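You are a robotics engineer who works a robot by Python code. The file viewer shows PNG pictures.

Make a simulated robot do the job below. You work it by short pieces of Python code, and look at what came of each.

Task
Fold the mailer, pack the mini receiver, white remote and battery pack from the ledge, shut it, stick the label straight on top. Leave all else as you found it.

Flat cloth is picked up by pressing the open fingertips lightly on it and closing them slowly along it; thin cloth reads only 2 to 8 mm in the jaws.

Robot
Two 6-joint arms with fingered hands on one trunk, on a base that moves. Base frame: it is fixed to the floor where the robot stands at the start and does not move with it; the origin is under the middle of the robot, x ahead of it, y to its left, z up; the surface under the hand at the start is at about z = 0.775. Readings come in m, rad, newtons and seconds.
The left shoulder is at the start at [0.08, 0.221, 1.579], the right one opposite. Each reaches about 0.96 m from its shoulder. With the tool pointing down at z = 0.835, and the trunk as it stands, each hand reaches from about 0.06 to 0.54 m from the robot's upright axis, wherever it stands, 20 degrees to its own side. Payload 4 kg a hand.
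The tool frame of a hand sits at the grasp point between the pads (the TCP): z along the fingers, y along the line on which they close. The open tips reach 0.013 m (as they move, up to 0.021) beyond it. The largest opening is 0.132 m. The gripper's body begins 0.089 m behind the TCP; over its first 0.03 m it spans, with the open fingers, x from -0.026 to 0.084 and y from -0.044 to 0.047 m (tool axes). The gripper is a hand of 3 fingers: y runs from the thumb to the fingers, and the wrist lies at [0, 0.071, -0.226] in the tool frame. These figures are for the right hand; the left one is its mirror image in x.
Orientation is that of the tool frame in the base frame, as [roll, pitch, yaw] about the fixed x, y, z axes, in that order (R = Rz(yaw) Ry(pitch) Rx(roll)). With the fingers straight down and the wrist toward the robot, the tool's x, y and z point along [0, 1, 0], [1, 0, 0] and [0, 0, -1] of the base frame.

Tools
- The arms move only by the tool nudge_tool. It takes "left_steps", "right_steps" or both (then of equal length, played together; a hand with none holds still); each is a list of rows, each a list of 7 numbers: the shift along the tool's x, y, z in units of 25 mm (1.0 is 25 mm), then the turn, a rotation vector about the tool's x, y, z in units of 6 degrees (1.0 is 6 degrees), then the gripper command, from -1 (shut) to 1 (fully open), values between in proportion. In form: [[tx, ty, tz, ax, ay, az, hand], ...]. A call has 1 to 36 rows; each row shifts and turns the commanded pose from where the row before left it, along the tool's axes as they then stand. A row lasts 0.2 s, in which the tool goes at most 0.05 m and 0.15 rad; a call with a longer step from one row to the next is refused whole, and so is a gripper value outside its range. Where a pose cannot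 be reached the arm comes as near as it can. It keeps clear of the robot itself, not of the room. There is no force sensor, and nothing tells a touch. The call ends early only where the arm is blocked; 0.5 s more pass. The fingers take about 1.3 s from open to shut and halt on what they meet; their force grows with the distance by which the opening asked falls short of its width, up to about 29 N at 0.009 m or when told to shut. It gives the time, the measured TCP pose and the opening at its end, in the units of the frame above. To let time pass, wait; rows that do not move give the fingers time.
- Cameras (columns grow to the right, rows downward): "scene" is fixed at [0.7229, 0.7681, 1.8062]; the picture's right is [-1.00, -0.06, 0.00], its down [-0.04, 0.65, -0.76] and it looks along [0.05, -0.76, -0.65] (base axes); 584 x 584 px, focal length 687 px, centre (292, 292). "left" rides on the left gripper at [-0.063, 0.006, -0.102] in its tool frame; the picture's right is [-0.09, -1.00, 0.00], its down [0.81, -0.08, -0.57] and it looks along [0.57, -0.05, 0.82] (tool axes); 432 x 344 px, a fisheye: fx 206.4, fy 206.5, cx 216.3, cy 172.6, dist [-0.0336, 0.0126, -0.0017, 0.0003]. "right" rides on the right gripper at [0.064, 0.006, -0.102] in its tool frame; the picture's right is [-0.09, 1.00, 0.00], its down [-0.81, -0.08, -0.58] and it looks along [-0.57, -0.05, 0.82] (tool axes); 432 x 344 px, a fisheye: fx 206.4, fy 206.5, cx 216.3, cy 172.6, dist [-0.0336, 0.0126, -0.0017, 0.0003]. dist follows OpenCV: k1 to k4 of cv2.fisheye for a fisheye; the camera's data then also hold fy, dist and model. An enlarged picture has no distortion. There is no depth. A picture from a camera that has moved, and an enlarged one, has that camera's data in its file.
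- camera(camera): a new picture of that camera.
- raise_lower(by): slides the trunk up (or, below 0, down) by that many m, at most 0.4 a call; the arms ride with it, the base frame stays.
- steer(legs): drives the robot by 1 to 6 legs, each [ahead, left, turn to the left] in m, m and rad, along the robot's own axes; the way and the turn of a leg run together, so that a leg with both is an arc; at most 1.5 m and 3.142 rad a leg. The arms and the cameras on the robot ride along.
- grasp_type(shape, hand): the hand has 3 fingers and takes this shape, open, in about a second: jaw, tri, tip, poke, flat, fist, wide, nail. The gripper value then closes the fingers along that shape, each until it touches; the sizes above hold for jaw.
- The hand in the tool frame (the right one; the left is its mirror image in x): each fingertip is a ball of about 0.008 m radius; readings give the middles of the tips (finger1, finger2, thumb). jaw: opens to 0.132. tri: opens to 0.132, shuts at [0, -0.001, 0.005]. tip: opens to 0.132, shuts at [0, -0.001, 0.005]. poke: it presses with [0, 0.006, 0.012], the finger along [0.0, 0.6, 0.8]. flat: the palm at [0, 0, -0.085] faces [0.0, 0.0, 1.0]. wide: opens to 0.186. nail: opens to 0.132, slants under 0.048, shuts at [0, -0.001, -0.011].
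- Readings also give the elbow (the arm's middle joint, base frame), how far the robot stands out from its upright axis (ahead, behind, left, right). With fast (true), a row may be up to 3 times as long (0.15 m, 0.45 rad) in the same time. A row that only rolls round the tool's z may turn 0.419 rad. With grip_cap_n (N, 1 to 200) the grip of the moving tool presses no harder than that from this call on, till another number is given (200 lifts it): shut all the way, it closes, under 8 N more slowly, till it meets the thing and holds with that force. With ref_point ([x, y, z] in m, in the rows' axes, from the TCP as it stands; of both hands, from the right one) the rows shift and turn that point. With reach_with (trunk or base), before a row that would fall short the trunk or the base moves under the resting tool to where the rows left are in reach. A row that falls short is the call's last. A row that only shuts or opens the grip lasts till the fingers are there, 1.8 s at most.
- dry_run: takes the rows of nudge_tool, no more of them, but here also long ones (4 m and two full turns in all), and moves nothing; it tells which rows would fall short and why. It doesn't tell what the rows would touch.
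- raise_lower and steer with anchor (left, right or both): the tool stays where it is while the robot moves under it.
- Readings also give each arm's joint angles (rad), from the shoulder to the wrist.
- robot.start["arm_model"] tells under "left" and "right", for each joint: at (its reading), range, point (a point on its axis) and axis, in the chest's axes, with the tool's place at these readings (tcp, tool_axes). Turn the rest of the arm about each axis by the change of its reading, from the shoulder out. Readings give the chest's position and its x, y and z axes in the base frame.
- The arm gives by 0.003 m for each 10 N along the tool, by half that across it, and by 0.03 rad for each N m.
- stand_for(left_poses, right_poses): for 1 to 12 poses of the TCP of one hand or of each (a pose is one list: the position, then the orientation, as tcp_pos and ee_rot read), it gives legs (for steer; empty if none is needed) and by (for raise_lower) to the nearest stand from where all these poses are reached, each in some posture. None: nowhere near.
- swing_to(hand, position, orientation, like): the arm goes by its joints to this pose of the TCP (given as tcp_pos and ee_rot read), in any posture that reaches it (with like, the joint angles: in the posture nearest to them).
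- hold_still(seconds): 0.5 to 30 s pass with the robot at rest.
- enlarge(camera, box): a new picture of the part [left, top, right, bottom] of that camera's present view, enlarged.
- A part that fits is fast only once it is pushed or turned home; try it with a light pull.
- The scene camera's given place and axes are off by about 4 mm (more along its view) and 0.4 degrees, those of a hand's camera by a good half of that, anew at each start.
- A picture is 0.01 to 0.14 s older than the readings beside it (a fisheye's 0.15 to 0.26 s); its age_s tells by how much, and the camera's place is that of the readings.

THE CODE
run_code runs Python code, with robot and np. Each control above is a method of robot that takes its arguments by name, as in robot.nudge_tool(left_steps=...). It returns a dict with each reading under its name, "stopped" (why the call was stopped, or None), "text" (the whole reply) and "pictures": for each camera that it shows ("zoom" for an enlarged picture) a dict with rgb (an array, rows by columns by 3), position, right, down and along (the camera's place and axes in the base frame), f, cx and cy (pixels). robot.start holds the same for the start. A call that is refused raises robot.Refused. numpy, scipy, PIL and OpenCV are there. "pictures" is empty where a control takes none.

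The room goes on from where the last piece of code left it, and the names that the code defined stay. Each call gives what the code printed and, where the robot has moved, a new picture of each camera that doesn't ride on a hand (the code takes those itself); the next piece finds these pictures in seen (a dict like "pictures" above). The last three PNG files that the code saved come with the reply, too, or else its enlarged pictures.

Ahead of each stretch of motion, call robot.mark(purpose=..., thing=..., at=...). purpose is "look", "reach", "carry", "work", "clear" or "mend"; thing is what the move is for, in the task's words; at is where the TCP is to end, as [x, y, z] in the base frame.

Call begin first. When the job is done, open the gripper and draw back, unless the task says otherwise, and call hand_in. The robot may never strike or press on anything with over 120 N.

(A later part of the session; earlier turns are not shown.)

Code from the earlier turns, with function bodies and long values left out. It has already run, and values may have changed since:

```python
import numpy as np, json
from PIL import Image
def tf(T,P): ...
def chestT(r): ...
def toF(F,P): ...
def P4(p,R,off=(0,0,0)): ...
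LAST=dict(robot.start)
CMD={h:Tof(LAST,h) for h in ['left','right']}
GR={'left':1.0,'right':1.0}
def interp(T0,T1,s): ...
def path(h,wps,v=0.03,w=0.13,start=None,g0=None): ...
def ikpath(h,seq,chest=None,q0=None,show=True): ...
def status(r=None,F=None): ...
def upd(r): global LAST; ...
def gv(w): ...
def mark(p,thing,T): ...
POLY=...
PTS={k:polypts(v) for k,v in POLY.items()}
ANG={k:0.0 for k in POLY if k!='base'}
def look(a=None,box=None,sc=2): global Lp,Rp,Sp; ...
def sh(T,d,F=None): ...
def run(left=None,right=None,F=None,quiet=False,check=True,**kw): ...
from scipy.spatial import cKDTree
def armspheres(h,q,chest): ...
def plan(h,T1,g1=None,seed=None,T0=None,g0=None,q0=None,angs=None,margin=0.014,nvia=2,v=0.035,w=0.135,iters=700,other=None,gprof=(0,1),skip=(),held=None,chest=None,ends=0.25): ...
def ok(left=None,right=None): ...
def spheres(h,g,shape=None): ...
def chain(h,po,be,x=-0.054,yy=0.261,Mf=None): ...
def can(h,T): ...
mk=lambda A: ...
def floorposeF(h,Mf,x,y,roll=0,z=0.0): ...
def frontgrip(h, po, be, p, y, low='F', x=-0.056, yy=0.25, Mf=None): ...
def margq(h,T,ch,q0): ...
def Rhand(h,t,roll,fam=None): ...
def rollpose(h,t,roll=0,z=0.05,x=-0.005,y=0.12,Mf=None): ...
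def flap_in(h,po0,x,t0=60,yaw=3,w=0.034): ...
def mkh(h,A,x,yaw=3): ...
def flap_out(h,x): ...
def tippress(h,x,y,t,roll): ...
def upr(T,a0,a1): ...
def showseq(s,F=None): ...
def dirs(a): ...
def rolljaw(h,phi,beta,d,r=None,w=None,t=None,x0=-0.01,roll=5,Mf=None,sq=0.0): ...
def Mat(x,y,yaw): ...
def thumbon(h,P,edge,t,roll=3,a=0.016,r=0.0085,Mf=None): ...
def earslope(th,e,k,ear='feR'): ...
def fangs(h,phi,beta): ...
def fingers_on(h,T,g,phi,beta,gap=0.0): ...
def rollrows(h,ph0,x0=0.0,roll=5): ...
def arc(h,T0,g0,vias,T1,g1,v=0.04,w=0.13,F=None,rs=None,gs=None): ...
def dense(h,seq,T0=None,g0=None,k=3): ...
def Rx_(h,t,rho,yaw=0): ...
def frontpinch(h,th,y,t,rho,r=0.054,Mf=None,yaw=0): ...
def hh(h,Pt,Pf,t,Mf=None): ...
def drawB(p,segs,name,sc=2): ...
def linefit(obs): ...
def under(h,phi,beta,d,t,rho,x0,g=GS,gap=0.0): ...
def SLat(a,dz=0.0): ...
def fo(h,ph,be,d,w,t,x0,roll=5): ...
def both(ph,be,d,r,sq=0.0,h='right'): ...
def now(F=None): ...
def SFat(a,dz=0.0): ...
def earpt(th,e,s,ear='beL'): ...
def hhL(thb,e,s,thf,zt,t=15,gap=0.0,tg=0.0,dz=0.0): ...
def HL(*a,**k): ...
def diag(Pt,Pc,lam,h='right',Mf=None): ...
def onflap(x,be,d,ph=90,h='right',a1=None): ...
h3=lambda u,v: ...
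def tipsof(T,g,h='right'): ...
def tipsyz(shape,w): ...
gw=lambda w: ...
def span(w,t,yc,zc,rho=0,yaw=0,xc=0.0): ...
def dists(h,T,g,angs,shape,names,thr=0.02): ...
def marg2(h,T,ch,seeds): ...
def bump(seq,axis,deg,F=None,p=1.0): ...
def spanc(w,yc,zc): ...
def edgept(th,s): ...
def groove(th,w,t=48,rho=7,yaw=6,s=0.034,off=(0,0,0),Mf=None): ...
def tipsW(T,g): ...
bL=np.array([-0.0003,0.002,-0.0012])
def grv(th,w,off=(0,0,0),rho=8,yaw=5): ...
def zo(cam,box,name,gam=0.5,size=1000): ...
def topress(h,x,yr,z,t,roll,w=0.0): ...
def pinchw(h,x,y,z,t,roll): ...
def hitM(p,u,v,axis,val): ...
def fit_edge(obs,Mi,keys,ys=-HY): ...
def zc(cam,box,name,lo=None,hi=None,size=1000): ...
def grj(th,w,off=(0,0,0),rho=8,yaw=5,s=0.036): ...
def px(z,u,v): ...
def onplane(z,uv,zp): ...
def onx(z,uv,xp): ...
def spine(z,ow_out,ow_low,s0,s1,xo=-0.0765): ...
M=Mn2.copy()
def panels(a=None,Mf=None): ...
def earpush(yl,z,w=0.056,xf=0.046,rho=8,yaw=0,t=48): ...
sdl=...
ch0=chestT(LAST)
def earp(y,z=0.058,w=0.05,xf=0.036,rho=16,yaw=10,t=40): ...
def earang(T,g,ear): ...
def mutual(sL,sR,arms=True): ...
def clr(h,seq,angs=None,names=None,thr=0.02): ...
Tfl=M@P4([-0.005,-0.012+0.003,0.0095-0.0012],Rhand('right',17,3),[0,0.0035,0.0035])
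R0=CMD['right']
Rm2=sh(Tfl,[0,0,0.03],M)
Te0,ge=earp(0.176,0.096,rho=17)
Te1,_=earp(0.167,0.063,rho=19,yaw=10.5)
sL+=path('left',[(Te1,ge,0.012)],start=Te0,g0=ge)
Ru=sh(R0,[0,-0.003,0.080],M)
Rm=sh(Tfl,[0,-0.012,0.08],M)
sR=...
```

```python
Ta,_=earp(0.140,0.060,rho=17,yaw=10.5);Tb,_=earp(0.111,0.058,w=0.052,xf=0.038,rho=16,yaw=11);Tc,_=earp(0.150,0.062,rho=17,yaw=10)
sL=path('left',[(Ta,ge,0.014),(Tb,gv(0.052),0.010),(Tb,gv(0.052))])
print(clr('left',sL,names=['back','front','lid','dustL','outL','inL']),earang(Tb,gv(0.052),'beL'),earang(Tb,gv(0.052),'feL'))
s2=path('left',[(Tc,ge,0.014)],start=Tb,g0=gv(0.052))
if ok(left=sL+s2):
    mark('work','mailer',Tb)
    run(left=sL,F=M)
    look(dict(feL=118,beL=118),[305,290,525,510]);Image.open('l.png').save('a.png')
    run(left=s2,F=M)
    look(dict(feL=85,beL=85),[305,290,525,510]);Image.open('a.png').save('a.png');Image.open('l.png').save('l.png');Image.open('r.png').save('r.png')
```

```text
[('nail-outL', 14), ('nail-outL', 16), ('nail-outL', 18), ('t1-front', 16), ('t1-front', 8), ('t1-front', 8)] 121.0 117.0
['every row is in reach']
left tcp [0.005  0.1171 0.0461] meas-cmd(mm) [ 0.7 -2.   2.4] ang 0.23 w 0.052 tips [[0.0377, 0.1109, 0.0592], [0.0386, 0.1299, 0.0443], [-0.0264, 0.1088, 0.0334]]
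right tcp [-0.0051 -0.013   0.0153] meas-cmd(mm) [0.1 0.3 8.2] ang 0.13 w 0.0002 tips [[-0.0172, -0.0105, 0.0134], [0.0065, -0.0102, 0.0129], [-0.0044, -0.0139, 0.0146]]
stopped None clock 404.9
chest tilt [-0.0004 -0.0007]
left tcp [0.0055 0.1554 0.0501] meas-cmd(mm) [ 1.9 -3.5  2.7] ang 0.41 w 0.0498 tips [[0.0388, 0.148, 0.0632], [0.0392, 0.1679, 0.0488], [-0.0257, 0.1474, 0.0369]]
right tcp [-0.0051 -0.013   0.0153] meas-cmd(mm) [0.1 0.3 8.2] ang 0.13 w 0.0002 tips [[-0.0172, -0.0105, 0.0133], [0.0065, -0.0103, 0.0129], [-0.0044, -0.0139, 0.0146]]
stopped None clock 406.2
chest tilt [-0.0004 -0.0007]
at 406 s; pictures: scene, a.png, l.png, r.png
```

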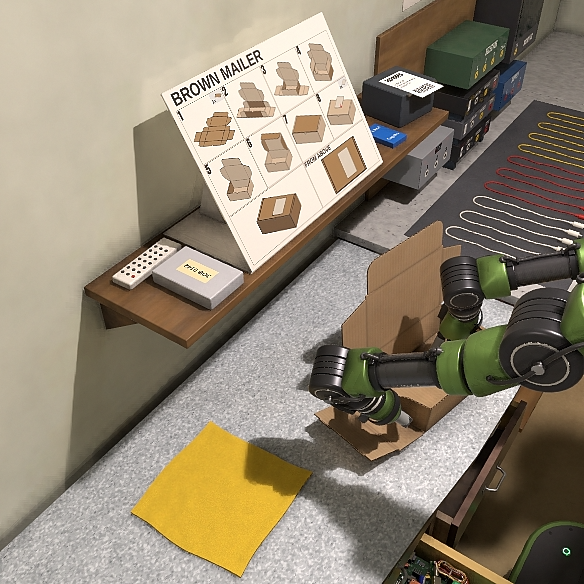

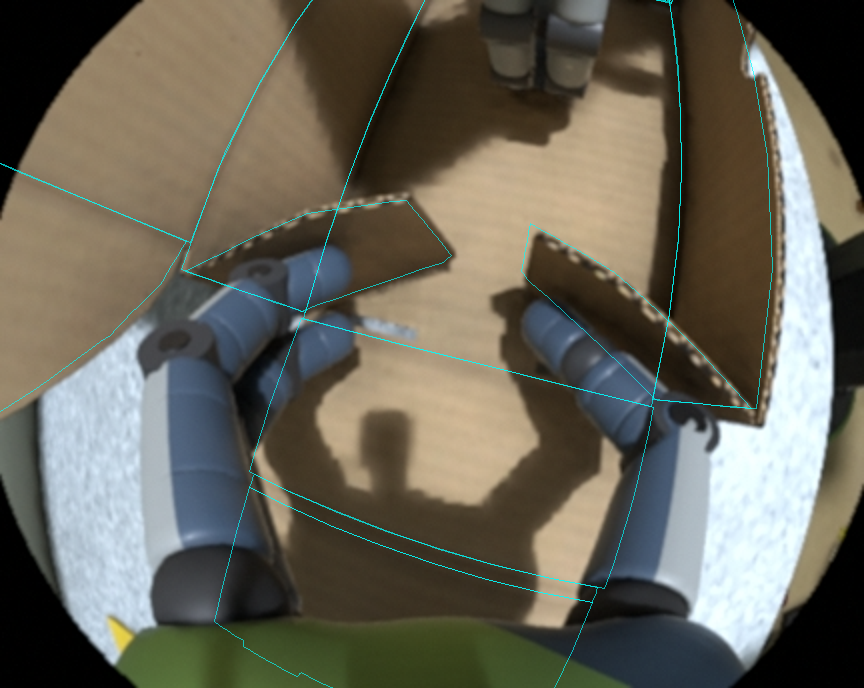

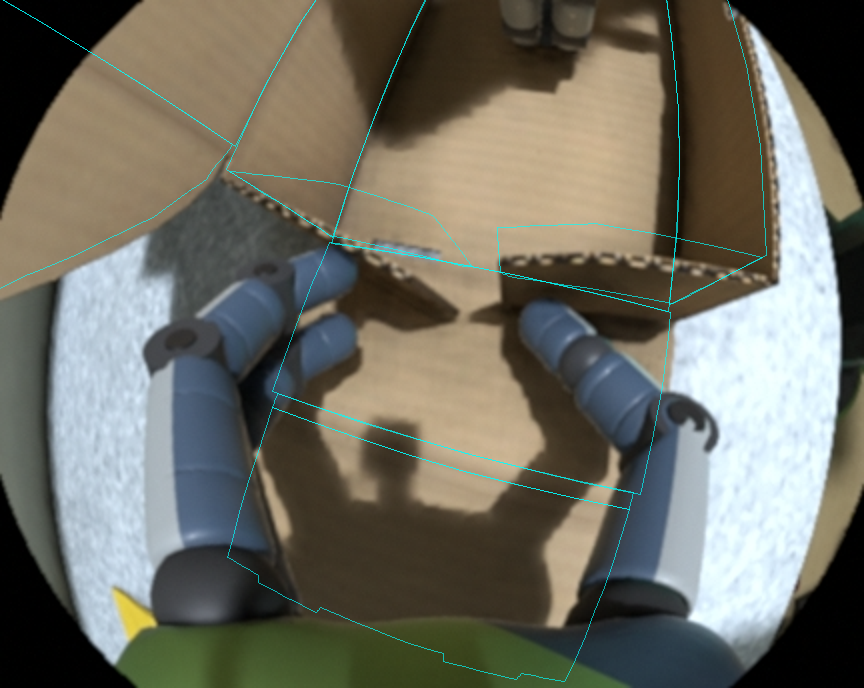

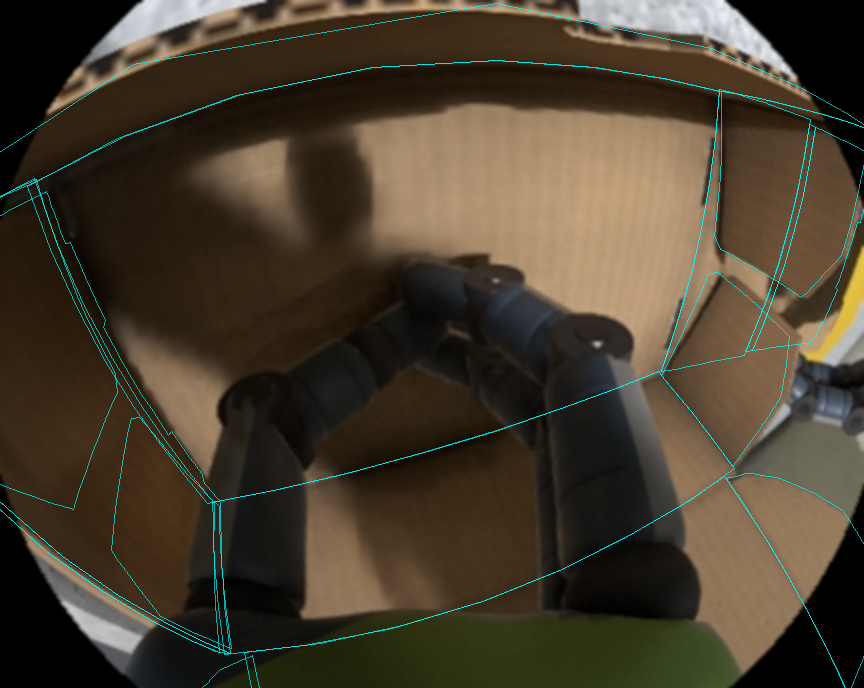

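```python
EP={}
for ear in ('beL','feL'):
    EP[ear]=[(e,cKDTree(tf(panels({ear:e})[ear],PTS[ear]))) for e in np.arange(178,60,-2.)]
PT_=panels();WT=cKDTree(np.concatenate([tf(PT_[k],PTS[k]) for k in ('back','front','lid','dustL','outL','inL','base')]))
def evalear(T,g):
    Cc,Rr=spheres('left',g);W=tf(sh(T,-np.array(bL),M),Cc);o=[]
    for ear in ('beL','feL'):
        o.append(next((e for e,tr in EP[ear] if (tr.query(W,distance_upper_bound=0.08)[0]-Rr).min()<0.0013),0))
    return o+[round((WT.query(W)[0]-Rr).min()*1000,1)]
res=[]
for t in (15,25,35):
 for rho in (0,6,12):
  for yaw in (0,8):
   for z in (0.055,0.065):
    T,g=earp(0.072,z,w=0.085,xf=0.052,rho=rho,yaw=yaw,t=t);m=marg2('left',T,ch0,sdl[:1])
    print(t,rho,yaw,z,'%.2f(%d)'%m[:2],evalear(T,g),tipsof(T,g,'left')[2].round(3))
```

```text
15 0 0 0.055 0.18(4) [np.float64(160.0), np.float64(156.0), np.float64(4.9)] [-0.051  0.086  0.051]
15 0 0 0.065 0.14(6) [np.float64(158.0), np.float64(154.0), np.float64(13.2)] [-0.051  0.086  0.061]
15 0 8 0.055 0.18(6) [np.float64(160.0), np.float64(162.0), np.float64(10.2)] [-0.051  0.071  0.051]
15 0 8 0.065 0.12(6) [np.float64(160.0), np.float64(160.0), np.float64(16.6)] [-0.051  0.071  0.061]
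15 6 0 0.055 0.20(6) [np.float64(162.0), np.float64(160.0), np.float64(9.8)] [-0.05   0.086  0.041]
15 6 0 0.065 0.15(6) [np.float64(160.0), np.float64(158.0), np.float64(12.9)] [-0.05   0.086  0.051]
15 6 8 0.055 0.20(6) [np.float64(162.0), np.float64(168.0), np.float64(8.0)] [-0.051  0.072  0.041]
15 6 8 0.065 0.15(6) [np.float64(160.0), np.float64(164.0), np.float64(11.4)] [-0.051  0.072  0.051]
15 12 0 0.055 0.24(6) [np.float64(160.0), np.float64(172.0), np.float64(1.3)] [-0.048  0.086  0.03 ]
15 12 0 0.065 0.20(6) [np.float64(160.0), np.float64(164.0), np.float64(7.2)] [-0.048  0.086  0.04 ]
15 12 8 0.055 0.25(6) [np.float64(158.0), np.float64(178.0), np.float64(-0.6)] [-0.049  0.072  0.03 ]
15 12 8 0.065 0.21(6) [np.float64(160.0), np.float64(170.0), np.float64(5.5)] [-0.049  0.072  0.04 ]
25 0 0 0.055 -0.05(4) [np.float64(160.0), np.float64(156.0), np.float64(6.0)] [-0.051  0.085  0.049]
25 0 0 0.065 -0.01(4) [np.float64(160.0), np.float64(156.0), np.float64(15.0)] [-0.051  0.085  0.059]
25 0 8 0.055 0.14(4) [np.float64(162.0), np.float64(164.0), np.float64(12.3)] [-0.051  0.071  0.049]
25 0 8 0.065 0.17(6) [np.float64(160.0), np.float64(160.0), np.float64(15.1)] [-0.051  0.071  0.059]
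25 6 0 0.055 0.26(6) [np.float64(160.0), np.float64(160.0), np.float64(8.6)] [-0.05   0.085  0.039]
25 6 0 0.065 0.20(6) [np.float64(160.0), np.float64(156.0), np.float64(12.2)] [-0.05   0.085  0.049]
25 6 8 0.055 0.23(6) [np.float64(160.0), np.float64(170.0), np.float64(5.8)] [-0.05   0.071  0.039]
25 6 8 0.065 0.18(6) [np.float64(162.0), np.float64(164.0), np.float64(9.9)] [-0.05   0.071  0.049]
25 12 0 0.055 0.28(6) [np.float64(162.0), np.float64(178.0), np.float64(0.6)] [-0.048  0.085  0.028]
25 12 0 0.065 0.23(6) [np.float64(160.0), np.float64(162.0), np.float64(5.3)] [-0.048  0.085  0.038]
25 12 8 0.055 0.28(6) [np.float64(162.0), np.float64(178.0), np.float64(-2.9)] [-0.048  0.071  0.028]
25 12 8 0.065 0.24(6) [np.float64(162.0), np.float64(172.0), np.float64(3.0)] [-0.048  0.071  0.038]
35 0 0 0.055 -0.11(4) [np.float64(158.0), np.float64(158.0), np.float64(0.5)] [-0.051  0.084  0.047]
35 0 0 0.065 -0.09(4) [np.float64(160.0), np.float64(156.0), np.float64(8.0)] [-0.051  0.084  0.057]
35 0 8 0.055 -0.06(4) [np.float64(162.0), np.float64(164.0), np.float64(10.1)] [-0.051  0.07   0.047]
35 0 8 0.065 -0.03(4) [np.float64(160.0), np.float64(160.0), np.float64(13.6)] [-0.051  0.07   0.057]
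35 6 0 0.055 -0.06(4) [np.float64(160.0), np.float64(156.0), np.float64(5.7)] [-0.05   0.084  0.037]
35 6 0 0.065 -0.03(4) [np.float64(160.0), np.float64(154.0), np.float64(10.9)] [-0.05   0.084  0.047]
35 6 8 0.055 0.10(4) [np.float64(162.0), np.float64(172.0), np.float64(1.9)] [-0.05   0.07   0.037]
35 6 8 0.065 0.25(6) [np.float64(160.0), np.float64(166.0), np.float64(7.7)] [-0.05   0.07   0.047]
35 12 0 0.055 0.01(4) [np.float64(160.0), np.float64(178.0), np.float64(1.7)] [-0.047  0.084  0.026]
35 12 0 0.065 0.27(4) [np.float64(160.0), np.float64(162.0), np.float64(2.8)] [-0.047  0.084  0.036]
35 12 8 0.055 0.33(6) [np.float64(162.0), np.float64(178.0), np.float64(-2.8)] [-0.048  0.07   0.026]
35 12 8 0.065 0.28(6) [np.float64(162.0), np.float64(178.0), np.float64(-1.2)] [-0.048  0.07   0.036]
at 406 s; pictures: none, as the robot has not moved
```

```python
W1=[earp(0.125,0.061,w=0.05,xf=0.037,rho=13,yaw=8,t=36),earp(0.103,0.061,w=0.054,xf=0.039,rho=9,yaw=6,t=31),earp(0.086,0.062,w=0.064,xf=0.043,rho=6.5,yaw=4.5,t=27),earp(0.076,0.062,w=0.075,xf=0.047,rho=5,yaw=3.5,t=25),earp(0.073,0.062,w=0.082,xf=0.0505,rho=5,yaw=3,t=25)]
sL=path('left',[(T,g,v) for (T,g),v in zip(W1,(0.013,0.011,0.009,0.006,0.003))])
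sL.append(sL[-1])
for T,g in sL: print(evalear(T,g),end=' ')
print(min(mutual(sL,[(CMD['right'],-1)])));ikpath('left',sL)
if ok(left=sL):
    mark('work','mailer',sL[-1][0])
    run(left=sL,F=M)
    look(dict(feL=158,beL=158),[305,290,525,510])
```

```text
[np.float64(82.0), np.float64(84.0), np.float64(22.0)] [np.float64(100.0), np.float64(98.0), np.float64(22.3)] [np.float64(114.0), np.float64(108.0), np.float64(14.5)] [np.float64(128.0), np.float64(120.0), np.float64(10.6)] [np.float64(136.0), np.float64(130.0), np.float64(11.1)] [np.float64(146.0), np.float64(142.0), np.float64(13.5)] [np.float64(150.0), np.float64(148.0), np.float64(13.9)] [np.float64(154.0), np.float64(154.0), np.float64(12.9)] [np.float64(158.0), np.float64(158.0), np.float64(11.6)] [np.float64(158.0), np.float64(158.0), np.float64(11.6)] 18
left 10 rows; max err 0.0000 margins [1.74 1.61 0.27 2.47 0.22 2.41] maxstep 0.07 q_end [-0.09  0.56  0.    0.56  0.3  -1.78 -0.27]
['every row is in reach']
left tcp [0.0017 0.0817 0.0591] meas-cmd(mm) [ 0.9 -3.7  3.1] ang 0.25 w 0.058 tips [[0.0407, 0.0707, 0.0626], [0.0386, 0.0921, 0.052], [-0.0335, 0.0783, 0.0528]]
right tcp [-0.005  -0.0131  0.0152] meas-cmd(mm) [0.1 0.3 8.1] ang 0.24 w 0.0002 tips [[-0.0171, -0.0106, 0.0133], [0.0065, -0.0103, 0.0128], [-0.0044, -0.0139, 0.0145]]
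stopped None clock 408.8
chest tilt [-0.0005 -0.0004]
at 410 s; pictures: scene, s.png, l.png, r.png
```

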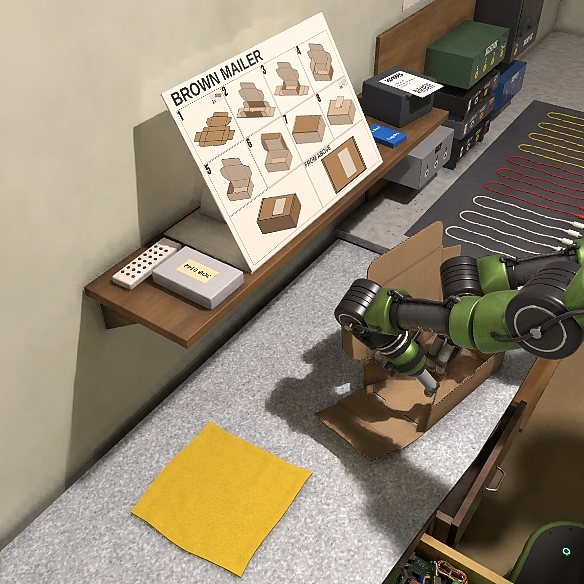

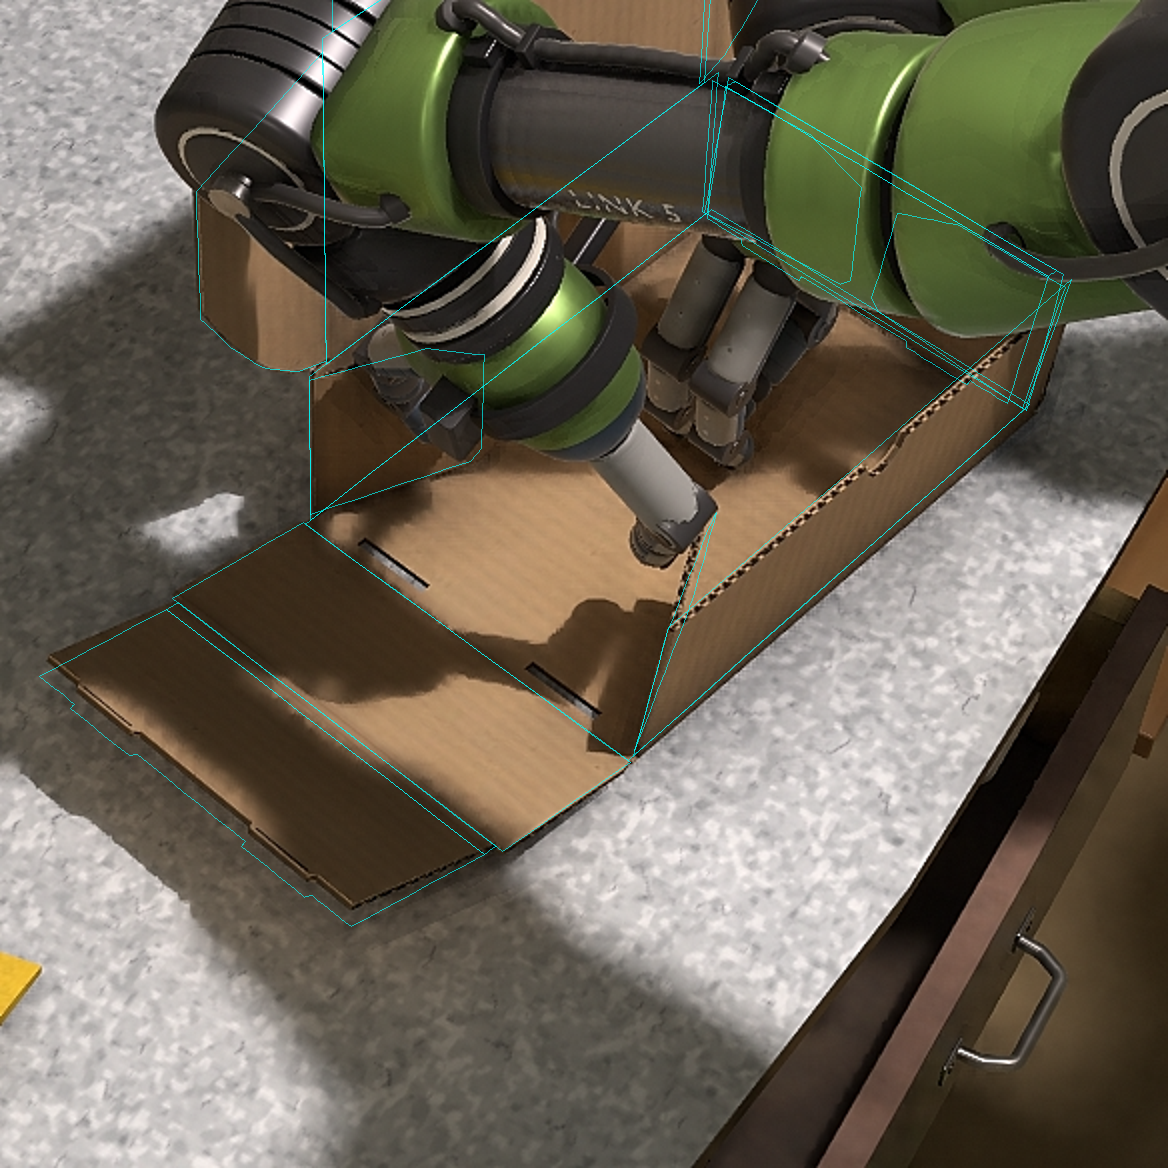

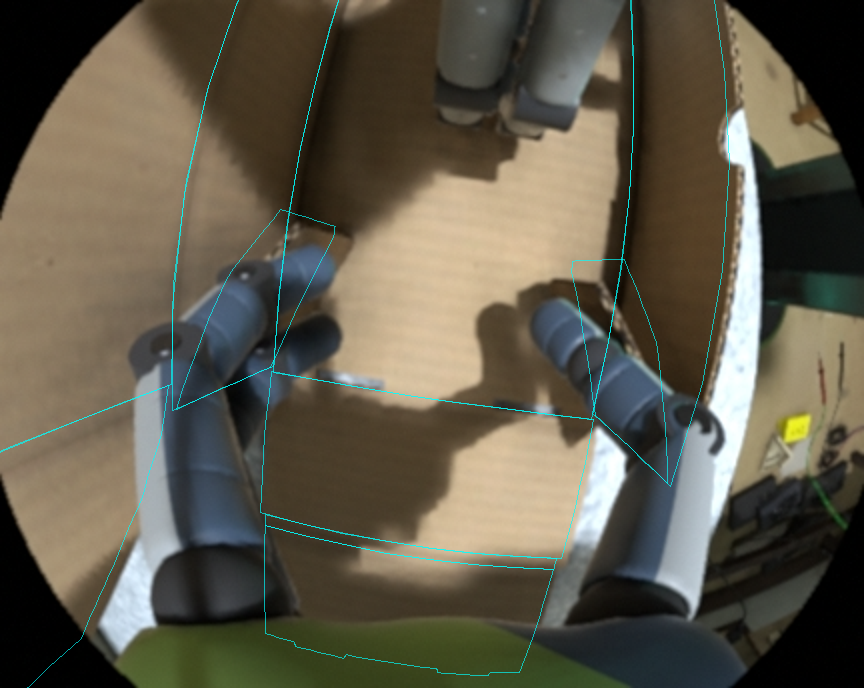

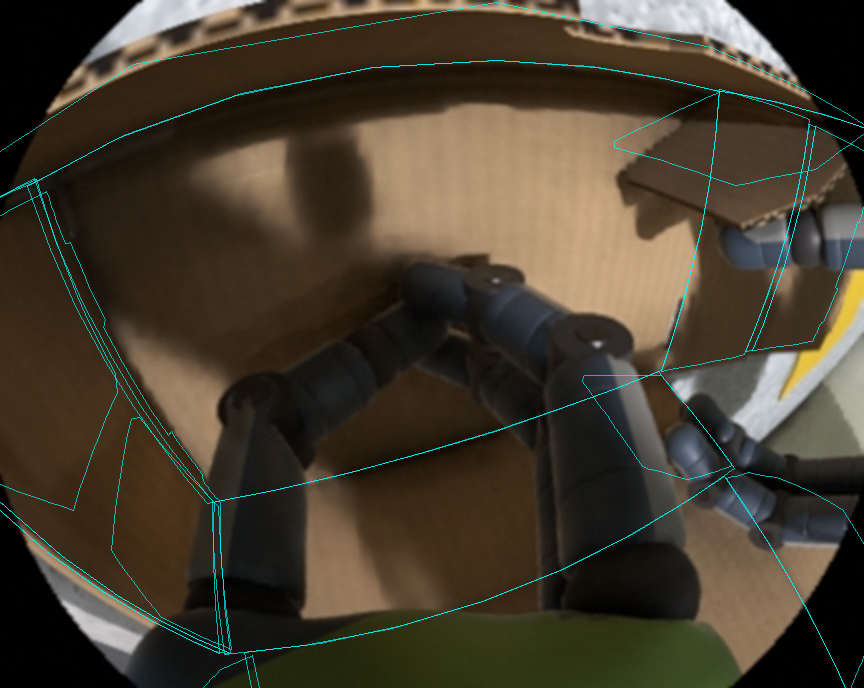

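```python
upd(robot.hold_still(seconds=0.5));status(F=M)
look(dict(feL=143,beL=150),[305,290,525,510])
```

```text
left tcp [0.0019 0.0817 0.059 ] meas-cmd(mm) [ 1.  -3.8  3. ] ang 0.25 w 0.0776 tips [[0.0483, 0.0707, 0.0641], [0.0499, 0.093, 0.0537], [-0.0452, 0.0768, 0.0518]]
right tcp [-0.005  -0.0131  0.0152] meas-cmd(mm) [0.1 0.3 8.1] ang 0.24 w 0.0002 tips [[-0.0171, -0.0106, 0.0133], [0.0065, -0.0103, 0.0128], [-0.0044, -0.0139, 0.0145]]
stopped None clock 410.2
at 410 s; pictures: scene, s.png, l.png, r.png
```

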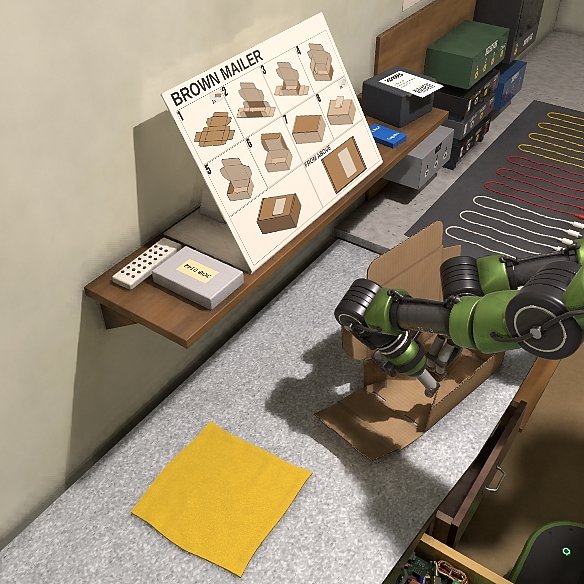

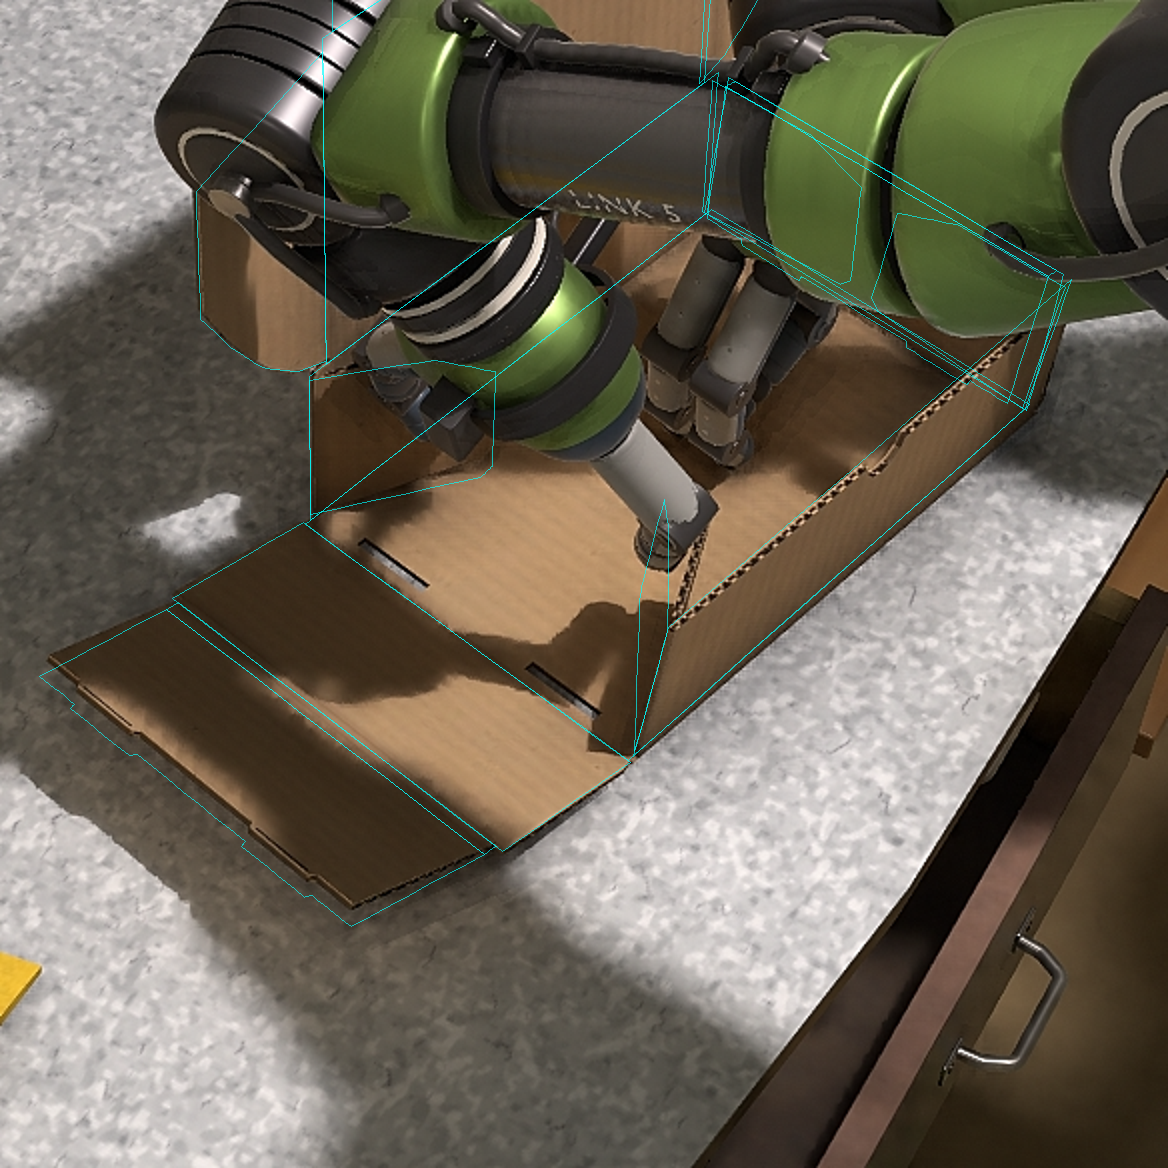

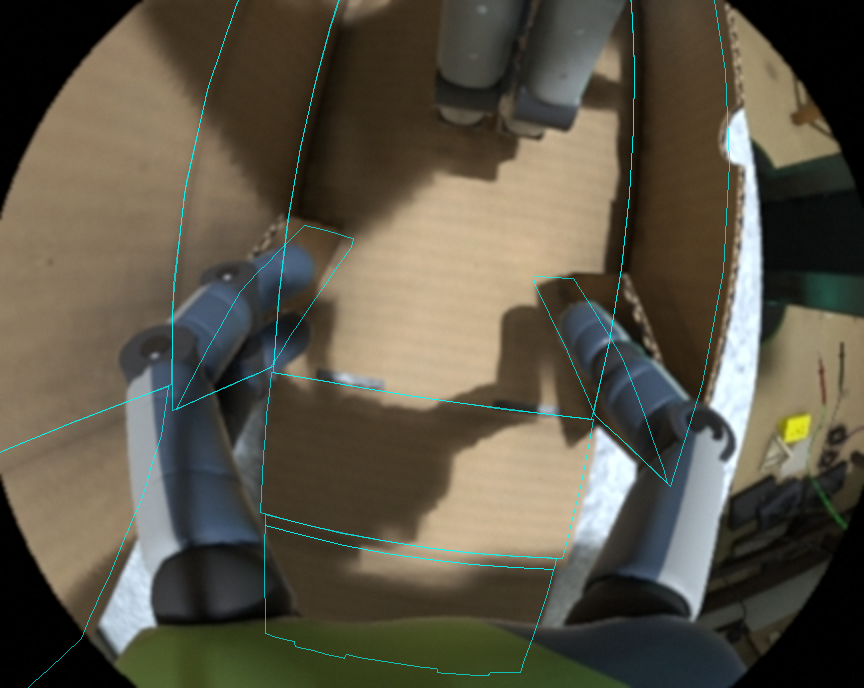

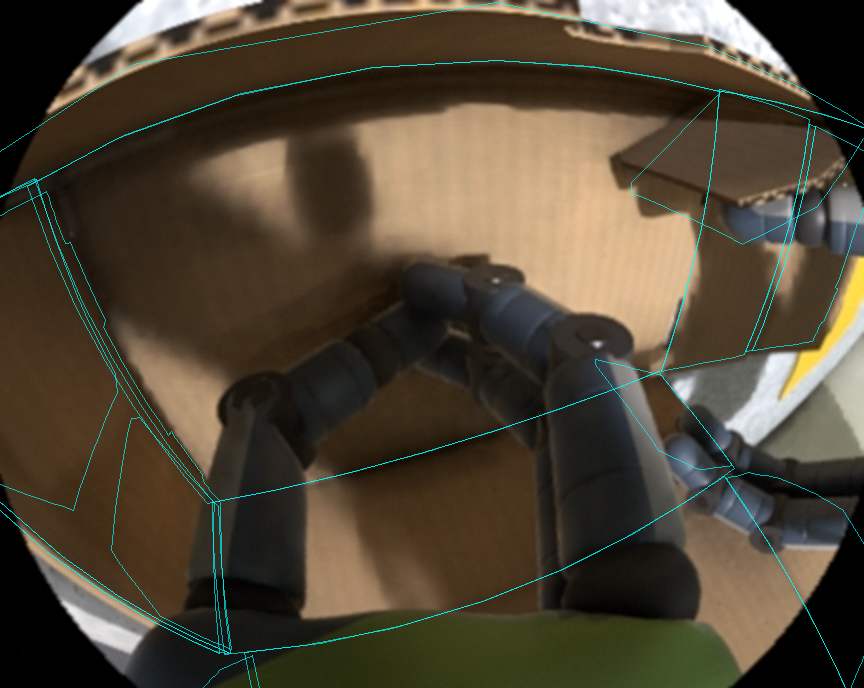

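```python
W2=[earp(0.090,0.063,w=0.062,xf=0.041,rho=6.5,yaw=4.5,t=27),earp(0.120,0.064,w=0.05,xf=0.036,rho=11,yaw=6,t=31),earp(0.150,0.070,w=0.046,xf=0.032,rho=14,yaw=3,t=33)]
sL=[(CMD['left'],GR['left'])]+path('left',[(T,g,v) for (T,g),v in zip(W2,(0.007,0.012,0.016))])
print([evalear(T,g)[2] for T,g in sL]);ikpath('left',sL)
if ok(left=sL):
    mark('clear','mailer',sL[-1][0])
    run(left=sL,F=M)
    look(dict(feL=85,beL=85),[305,290,525,510])
```

```text
[np.float64(11.6), np.float64(12.6), np.float64(13.6), np.float64(13.8), np.float64(12.1), np.float64(14.3), np.float64(20.1), np.float64(30.3), np.float64(30.0), np.float64(28.8)]
left 10 rows; max err 0.0000 margins [1.75 1.61 0.34 2.53 0.22 2.42] maxstep 0.05 q_end [ 0.11  0.53  0.    0.59  0.29 -1.74 -0.58]
['every row is in reach']
left tcp [0.0025 0.1608 0.0615] meas-cmd(mm) [ 0.9 -2.4  2.5] ang 0.15 w 0.0453 tips [[0.0325, 0.1505, 0.0707], [0.035, 0.1697, 0.0582], [-0.0284, 0.1574, 0.0498]]
right tcp [-0.0049 -0.0131  0.0153] meas-cmd(mm) [0.2 0.3 8.2] ang 0.24 w 0.0002 tips [[-0.017, -0.0106, 0.0134], [0.0066, -0.0102, 0.0129], [-0.0043, -0.0139, 0.0146]]
stopped None clock 412.8
chest tilt [-0.0005 -0.0007]
at 413 s; pictures: scene, s.png, l.png, r.png
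```

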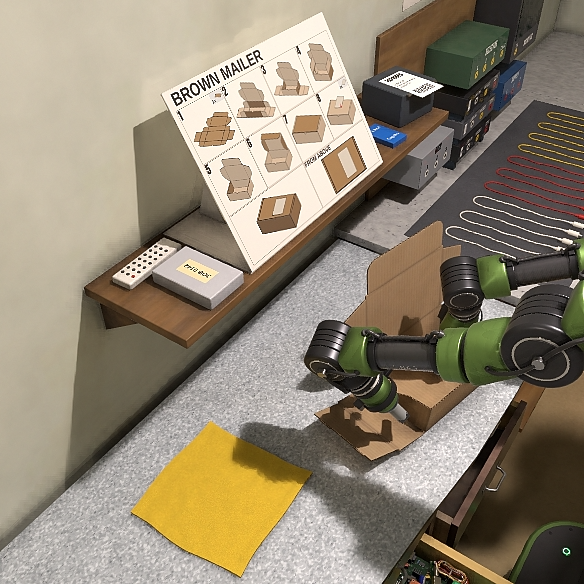

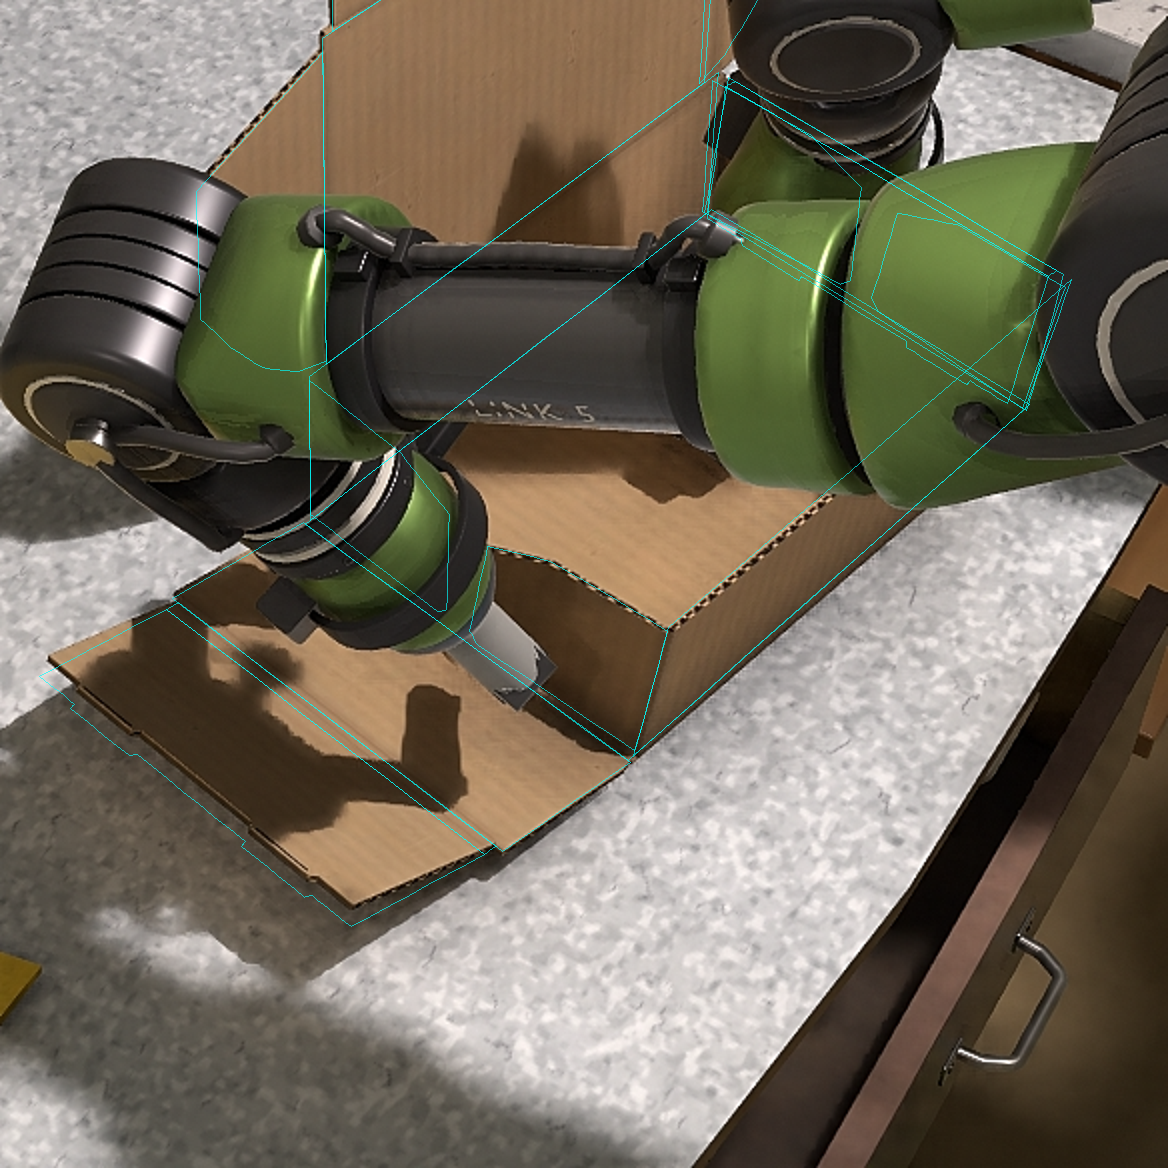

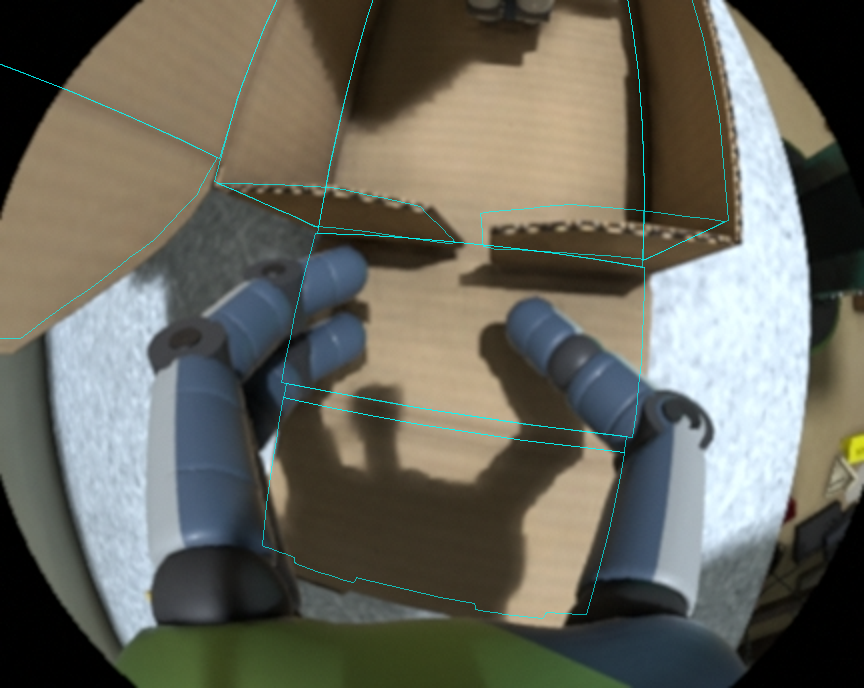

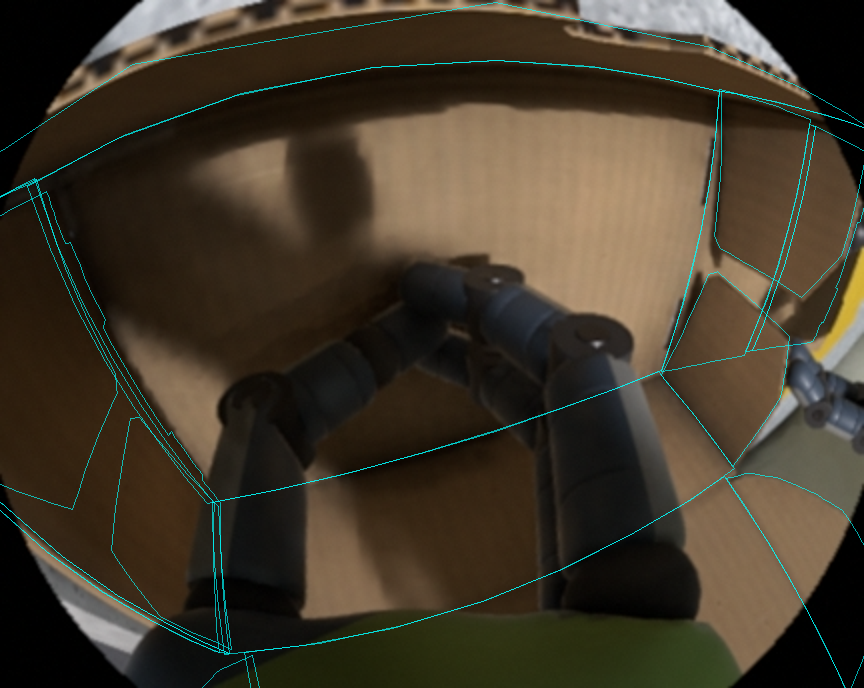

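```python
ANG.update(feL=85,beL=85,outL=12,spL=5.3,inL=5.3)
XL=-0.026;bLL=np.array([-0.001,0.001,-0.002])
def backpush(ph,be,zf,w,t,x0=XL,roll=5,gap=0.0):
    a=fangs('left',ph,be);PT=panels(a);tree=cKDTree(np.concatenate([tf(PT[k],PTS[k]) for k in('inL','spL','outL')]))
    T=M@P4([x0,0.36,zf],Rhand('left',t,roll),[0,w/2+0.008,0.005]);g=gv(w);Cc,Rr=spheres('left',g)
    for _ in range(60):
        d=(tree.query(tf(T,Cc))[0]-Rr).min()-0.0013-gap;T=sh(T,[0,-d*0.8,0],M)
    return (T,g),a
S1=[backpush(12,10.6,0.036,0.008,46,gap=0.014),backpush(12,10.6,0.036,0.008,46),backpush(16,20,0.046,0.008,47),backpush(22,28,0.055,0.008,48),backpush(30,37,0.066,0.008,50),backpush(39,44,0.075,0.01,52)]
for ph,be,d,w,t in [(50,39,.028,.014,53),(62,42,.026,.02,54),(74,47,.026,.028,55),(83,53,.027,.036,55)]:
    S1.append((fo('left',ph,be,d,w,t,XL),fangs('left',ph,be)))
S2=[]
for ph,be,d,r in [(88,60,.031,.056),(90,74,.037,.056),(90,92,.042,.054),(90,112,.046,.051),(90,135,.047,.044),(90,158,.046,.036),(90,172,.045,.031),(90,180,.045,.028)]:
    T,g,t,w=rolljaw('left',ph,be,d,r,x0=XL,roll=5);S2.append(((T,g),fangs('left',ph,be)));print(ph,be,round(t),round(w,3))
for (T,g),a in S1+S2:
    o=[]
    for dz in (0,-0.04,-0.06):
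        ch=ch0.copy();ch[2,3]+=dz;m=marg2('left',T,ch,sdl[:3]);o.append('%.2f(%d)'%m[:2])
    Cc,Rr=spheres('left',g);low=(toF(M,tf(T,Cc))[:,2]-Rr).min()
    print(a['outL'],round(a['spL']*2),tipsof(T,g,'left')[[0,2],1:].round(3).tolist(),'low %.3f'%low,o,list(dists('left',T,g,a,'jaw',list(POLY),0.012).items())[:3],mutual([(T,g)],[(CMD['right'],-1)],False))
```

```text
88 60 55 0.041
90 74 42 0.045
90 92 30 0.047
90 112 16 0.046
90 135 6 0.038
90 158 0 0.024
90 172 -1 0.014
90 180 1 0.008
12 11 [[0.295, 0.035], [0.313, 0.018]] low 0.008 ['-0.02(4)', '0.50(4)', '0.63(4)'] [] [263]
12 11 [[0.28, 0.035], [0.298, 0.018]] low 0.008 ['0.13(4)', '0.56(4)', '0.68(4)'] [('ftipB-inL', 1), ('f2B-inL', 3), ('ftipA-inL', 4)] [248]
16 20 [[0.271, 0.045], [0.289, 0.028]] low 0.017 ['0.31(4)', '0.63(4)', '0.65(6)'] [('f2B-inL', 1), ('f2A-inL', 3), ('ftipB-inL', 3)] [240]
22 28 [[0.25, 0.054], [0.268, 0.037]] low 0.026 ['0.47(4)', '0.68(6)', '0.61(6)'] [('f2A-inL', 1), ('f2B-inL', 1), ('ftipA-inL', 4)] [219]
30 37 [[0.222, 0.065], [0.239, 0.047]] low 0.037 ['0.59(4)', '0.62(6)', '0.56(6)'] [('f2A-inL', 1), ('f2B-inL', 2), ('ftipA-inL', 3)] [191]
39 44 [[0.199, 0.074], [0.217, 0.054]] low 0.044 ['0.65(4)', '0.59(6)', '0.52(6)'] [('f2A-inL', 1), ('f2B-inL', 2), ('ftipA-inL', 3)] [169]
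50 39 [[0.186, 0.089], [0.205, 0.066]] low 0.056 ['0.68(6)', '0.54(6)', '0.48(6)'] [('nailB-inL', 1), ('nailA-inL', 2), ('f2A-inL', 4)] [157]
62 42 [[0.166, 0.099], [0.189, 0.07]] low 0.060 ['0.65(6)', '0.52(6)', '0.46(6)'] [('nailA-inL', 2), ('nailB-inL', 2), ('ftipA-inL', 5)] [140]
74 47 [[0.143, 0.106], [0.169, 0.07]] low 0.060 ['0.64(6)', '0.51(6)', '0.45(6)'] [('nailB-inL', 2), ('nailA-inL', 3), ('ftipB-inL', 6)] [120]
83 53 [[0.121, 0.106], [0.152, 0.064]] low 0.054 ['0.65(6)', '0.52(6)', '0.46(6)'] [('nailB-inL', 1), ('nailA-inL', 2), ('ftipB-inL', 5)] [100]
88 60 [[0.103, 0.103], [0.137, 0.056]] low 0.046 ['0.68(6)', '0.55(6)', '0.48(6)'] [('nailA-inL', 0), ('nailB-inL', 0), ('ftipB-inL', 1)] [82]
90 74 [[0.088, 0.097], [0.134, 0.057]] low 0.045 ['0.66(6)', '0.54(6)', '0.48(6)'] [('nailA-inL', 0), ('nailB-inL', 0), ('ttip-feL', 0)] [67]
90 92 [[0.078, 0.085], [0.134, 0.055]] low 0.042 ['0.64(6)', '0.52(6)', '0.46(6)'] [('nailB-inL', 0), ('ttip-feL', 0), ('nailA-inL', 1)] [53]
90 112 [[0.073, 0.068], [0.134, 0.052]] low 0.039 ['0.60(6)', '0.49(6)', '0.44(6)'] [('ttip-feL', 0), ('ftipB-inL', 1), ('nailB-inL', 1)] [3]
90 135 [[0.079, 0.048], [0.134, 0.045]] low 0.033 ['0.57(6)', '0.47(6)', '0.42(6)'] [('ttip-feL', 0), ('ftipB-inL', 1), ('ftipA-inL', 2)] [-39]
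90 158 [[0.092, 0.035], [0.134, 0.037]] low 0.022 ['0.56(6)', '0.46(6)', '0.41(6)'] [('ttip-feL', 0), ('ftipB-inL', 1), ('ftipA-inL', 2)] [-61]
90 172 [[0.102, 0.03], [0.134, 0.032]] low 0.017 ['0.58(6)', '0.48(6)', '0.43(6)'] [('ttip-feL', 0), ('ftipA-inL', 2), ('ftipB-inL', 2)] [-59]
90 180 [[0.108, 0.027], [0.134, 0.029]] low 0.015 ['0.60(6)', '0.50(6)', '0.45(6)'] [('ttip-feL', 0), ('ftipA-inL', 2), ('ftipB-inL', 2)] [-50]
at 413 s; pictures: none, as the robot has not moved
```

```python
S1[0]=backpush(12,10.6,0.038,0.008,43,gap=0.012);S1[1]=backpush(12,10.6,0.037,0.008,45)
S2=[]
for ph,be,d,r in [(88,60,.031,.056),(90,74,.036,.055),(90,92,.040,.051),(90,112,.042,.044),(90,135,.042,.034),(90,158,.041,.026),(90,172,.040,.024),(90,180,.040,.0245)]:
    T,g,t,w=rolljaw('left',ph,be,d,r,x0=XL,roll=5);S2.append(((T,g),fangs('left',ph,be)));print(ph,be,round(t),round(w,3),mutual([(T,g)],[(CMD['right'],-1)],True),list(dists('left',T,g,fangs('left',ph,be),'jaw',['inL','spL','outL','front','dustL','lid'],0.008).items())[:5])
Tp,gp=S1[0][0];Tp=sh(Tp,bLL,M)
sL=plan('left',Tp,gp,seed=[0.2,0.4,0,0.9,-0.5,-1.5,-1.2],gprof=(0.1,0.6),margin=0.014)
print(clr('left',sL));ikpath('left',sL);ok(left=sL)
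```

```text
88 60 55 0.041 [82] [('nailA-inL', 0), ('nailB-inL', 0), ('ftipB-inL', 1), ('ftipA-inL', 2), ('ttip-outL', 2)]
90 74 43 0.045 [67] [('nailA-inL', 1), ('ftipB-inL', 1), ('nailB-inL', 1), ('ttip-outL', 2), ('ftipA-inL', 3)]
90 92 33 0.047 [55] [('nailB-inL', -1), ('ftipB-inL', 0), ('nailA-inL', 1), ('ttip-outL', 2), ('ftipA-inL', 3)]
90 112 25 0.046 [35] [('ftipB-inL', 1), ('nailB-inL', 1), ('ttip-outL', 2), ('ftipA-inL', 3), ('nailA-inL', 3)]
90 135 20 0.038 [16] [('ftipB-inL', 1), ('ftipA-inL', 2), ('ttip-outL', 2), ('nailB-inL', 5), ('nailA-inL', 6)]
90 158 20 0.025 [17] [('ftipB-inL', 1), ('ftipA-inL', 2), ('ttip-outL', 2)]
90 172 21 0.016 [25] [('ftipB-inL', 1), ('ftipA-inL', 2), ('ttip-outL', 2), ('nail-outL', 8)]
90 180 19 0.01 [23] [('ftipA-inL', 2), ('ftipB-inL', 2), ('ttip-outL', 2), ('nail-outL', 8)]
plan left len 0.200 viol 0.0000 lim 0.000 mind [20, 26, 33, 36, 35, 32, 28, 24, 19, 15, 15, 16, 17, 19, 20, 20, 20, 22, 25, 25, 19, 15, 12, 11, 14, 14]
[('', 99), ('', 99), ('', 99), ('', 99), ('', 99), ('t1-inL', 15), ('t2-inL', 16), ('', 99), ('', 99), ('', 99), ('', 99), ('nailB-inL', 16), ('nailB-inL', 11), ('ftipB-inL', 14), ('f2B-inL', 13)]
left 15 rows; max err 0.0000 margins [1.38 1.59 0.22 2.33 0.29 0.78] maxstep 0.14 q_end [ 0.38  0.58  0.    0.44  0.11 -0.98 -2.22]
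['every row is in reach']
at 413 s; pictures: scene
```

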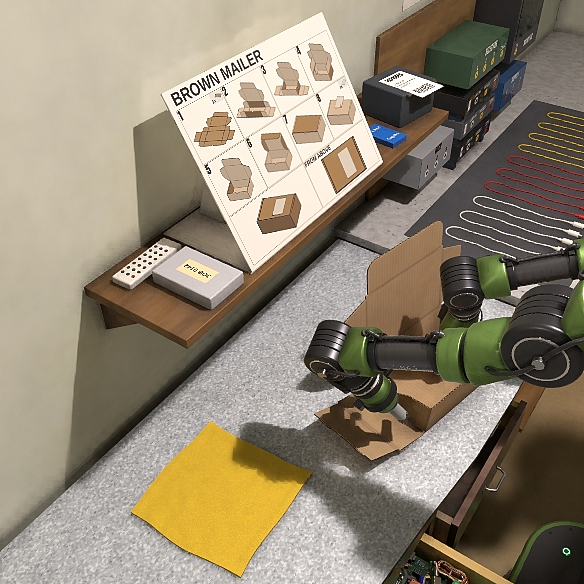

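```python
def wb(S): return [(sh(T,bLL,M),g) for (T,g),a in S]
s2=path('left',[(T,g,0.013) for T,g in wb(S1[1:6])],start=Tp,g0=gp)
if ok(left=sL+s2):
    mark('reach','mailer',Tp);run(left=sL,F=M,grip_cap_n=8)
    mark('work','mailer',s2[-1][0]);run(left=s2,F=M)
    look(S1[5][1],[305,290,525,510])
```

```text
['every row is in reach']
left tcp [-0.0257  0.3026  0.0354] meas-cmd(mm) [ 0.9 -3.1  3.9] ang 0.17 w 0.008 tips [[-0.0384, 0.2898, 0.0372], [-0.0141, 0.2905, 0.0415], [-0.0258, 0.3096, 0.0239]]
right tcp [-0.0048 -0.013   0.0152] meas-cmd(mm) [0.3 0.4 8.1] ang 0.14 w 0.0002 tips [[-0.017, -0.0105, 0.0133], [0.0067, -0.0102, 0.0128], [-0.0042, -0.0138, 0.0145]]
stopped None clock 417.2
chest tilt [-0.0005 -0.0009]
left tcp [-0.026   0.208   0.0701] meas-cmd(mm) [ 0.4 -4.4  4.2] ang 0.32 w 0.0099 tips [[-0.0389, 0.1964, 0.076], [-0.0151, 0.1951, 0.0786], [-0.0243, 0.2133, 0.0564]]
right tcp [-0.0048 -0.0129  0.0152] meas-cmd(mm) [0.4 0.5 8.1] ang 0.14 w 0.0002 tips [[-0.0169, -0.0104, 0.0133], [0.0068, -0.0101, 0.0128], [-0.0041, -0.0137, 0.0145]]
stopped None clock 419.5
chest tilt [-0.0004 -0.0008]
at 420 s; pictures: scene, s.png, l.png, r.png
```

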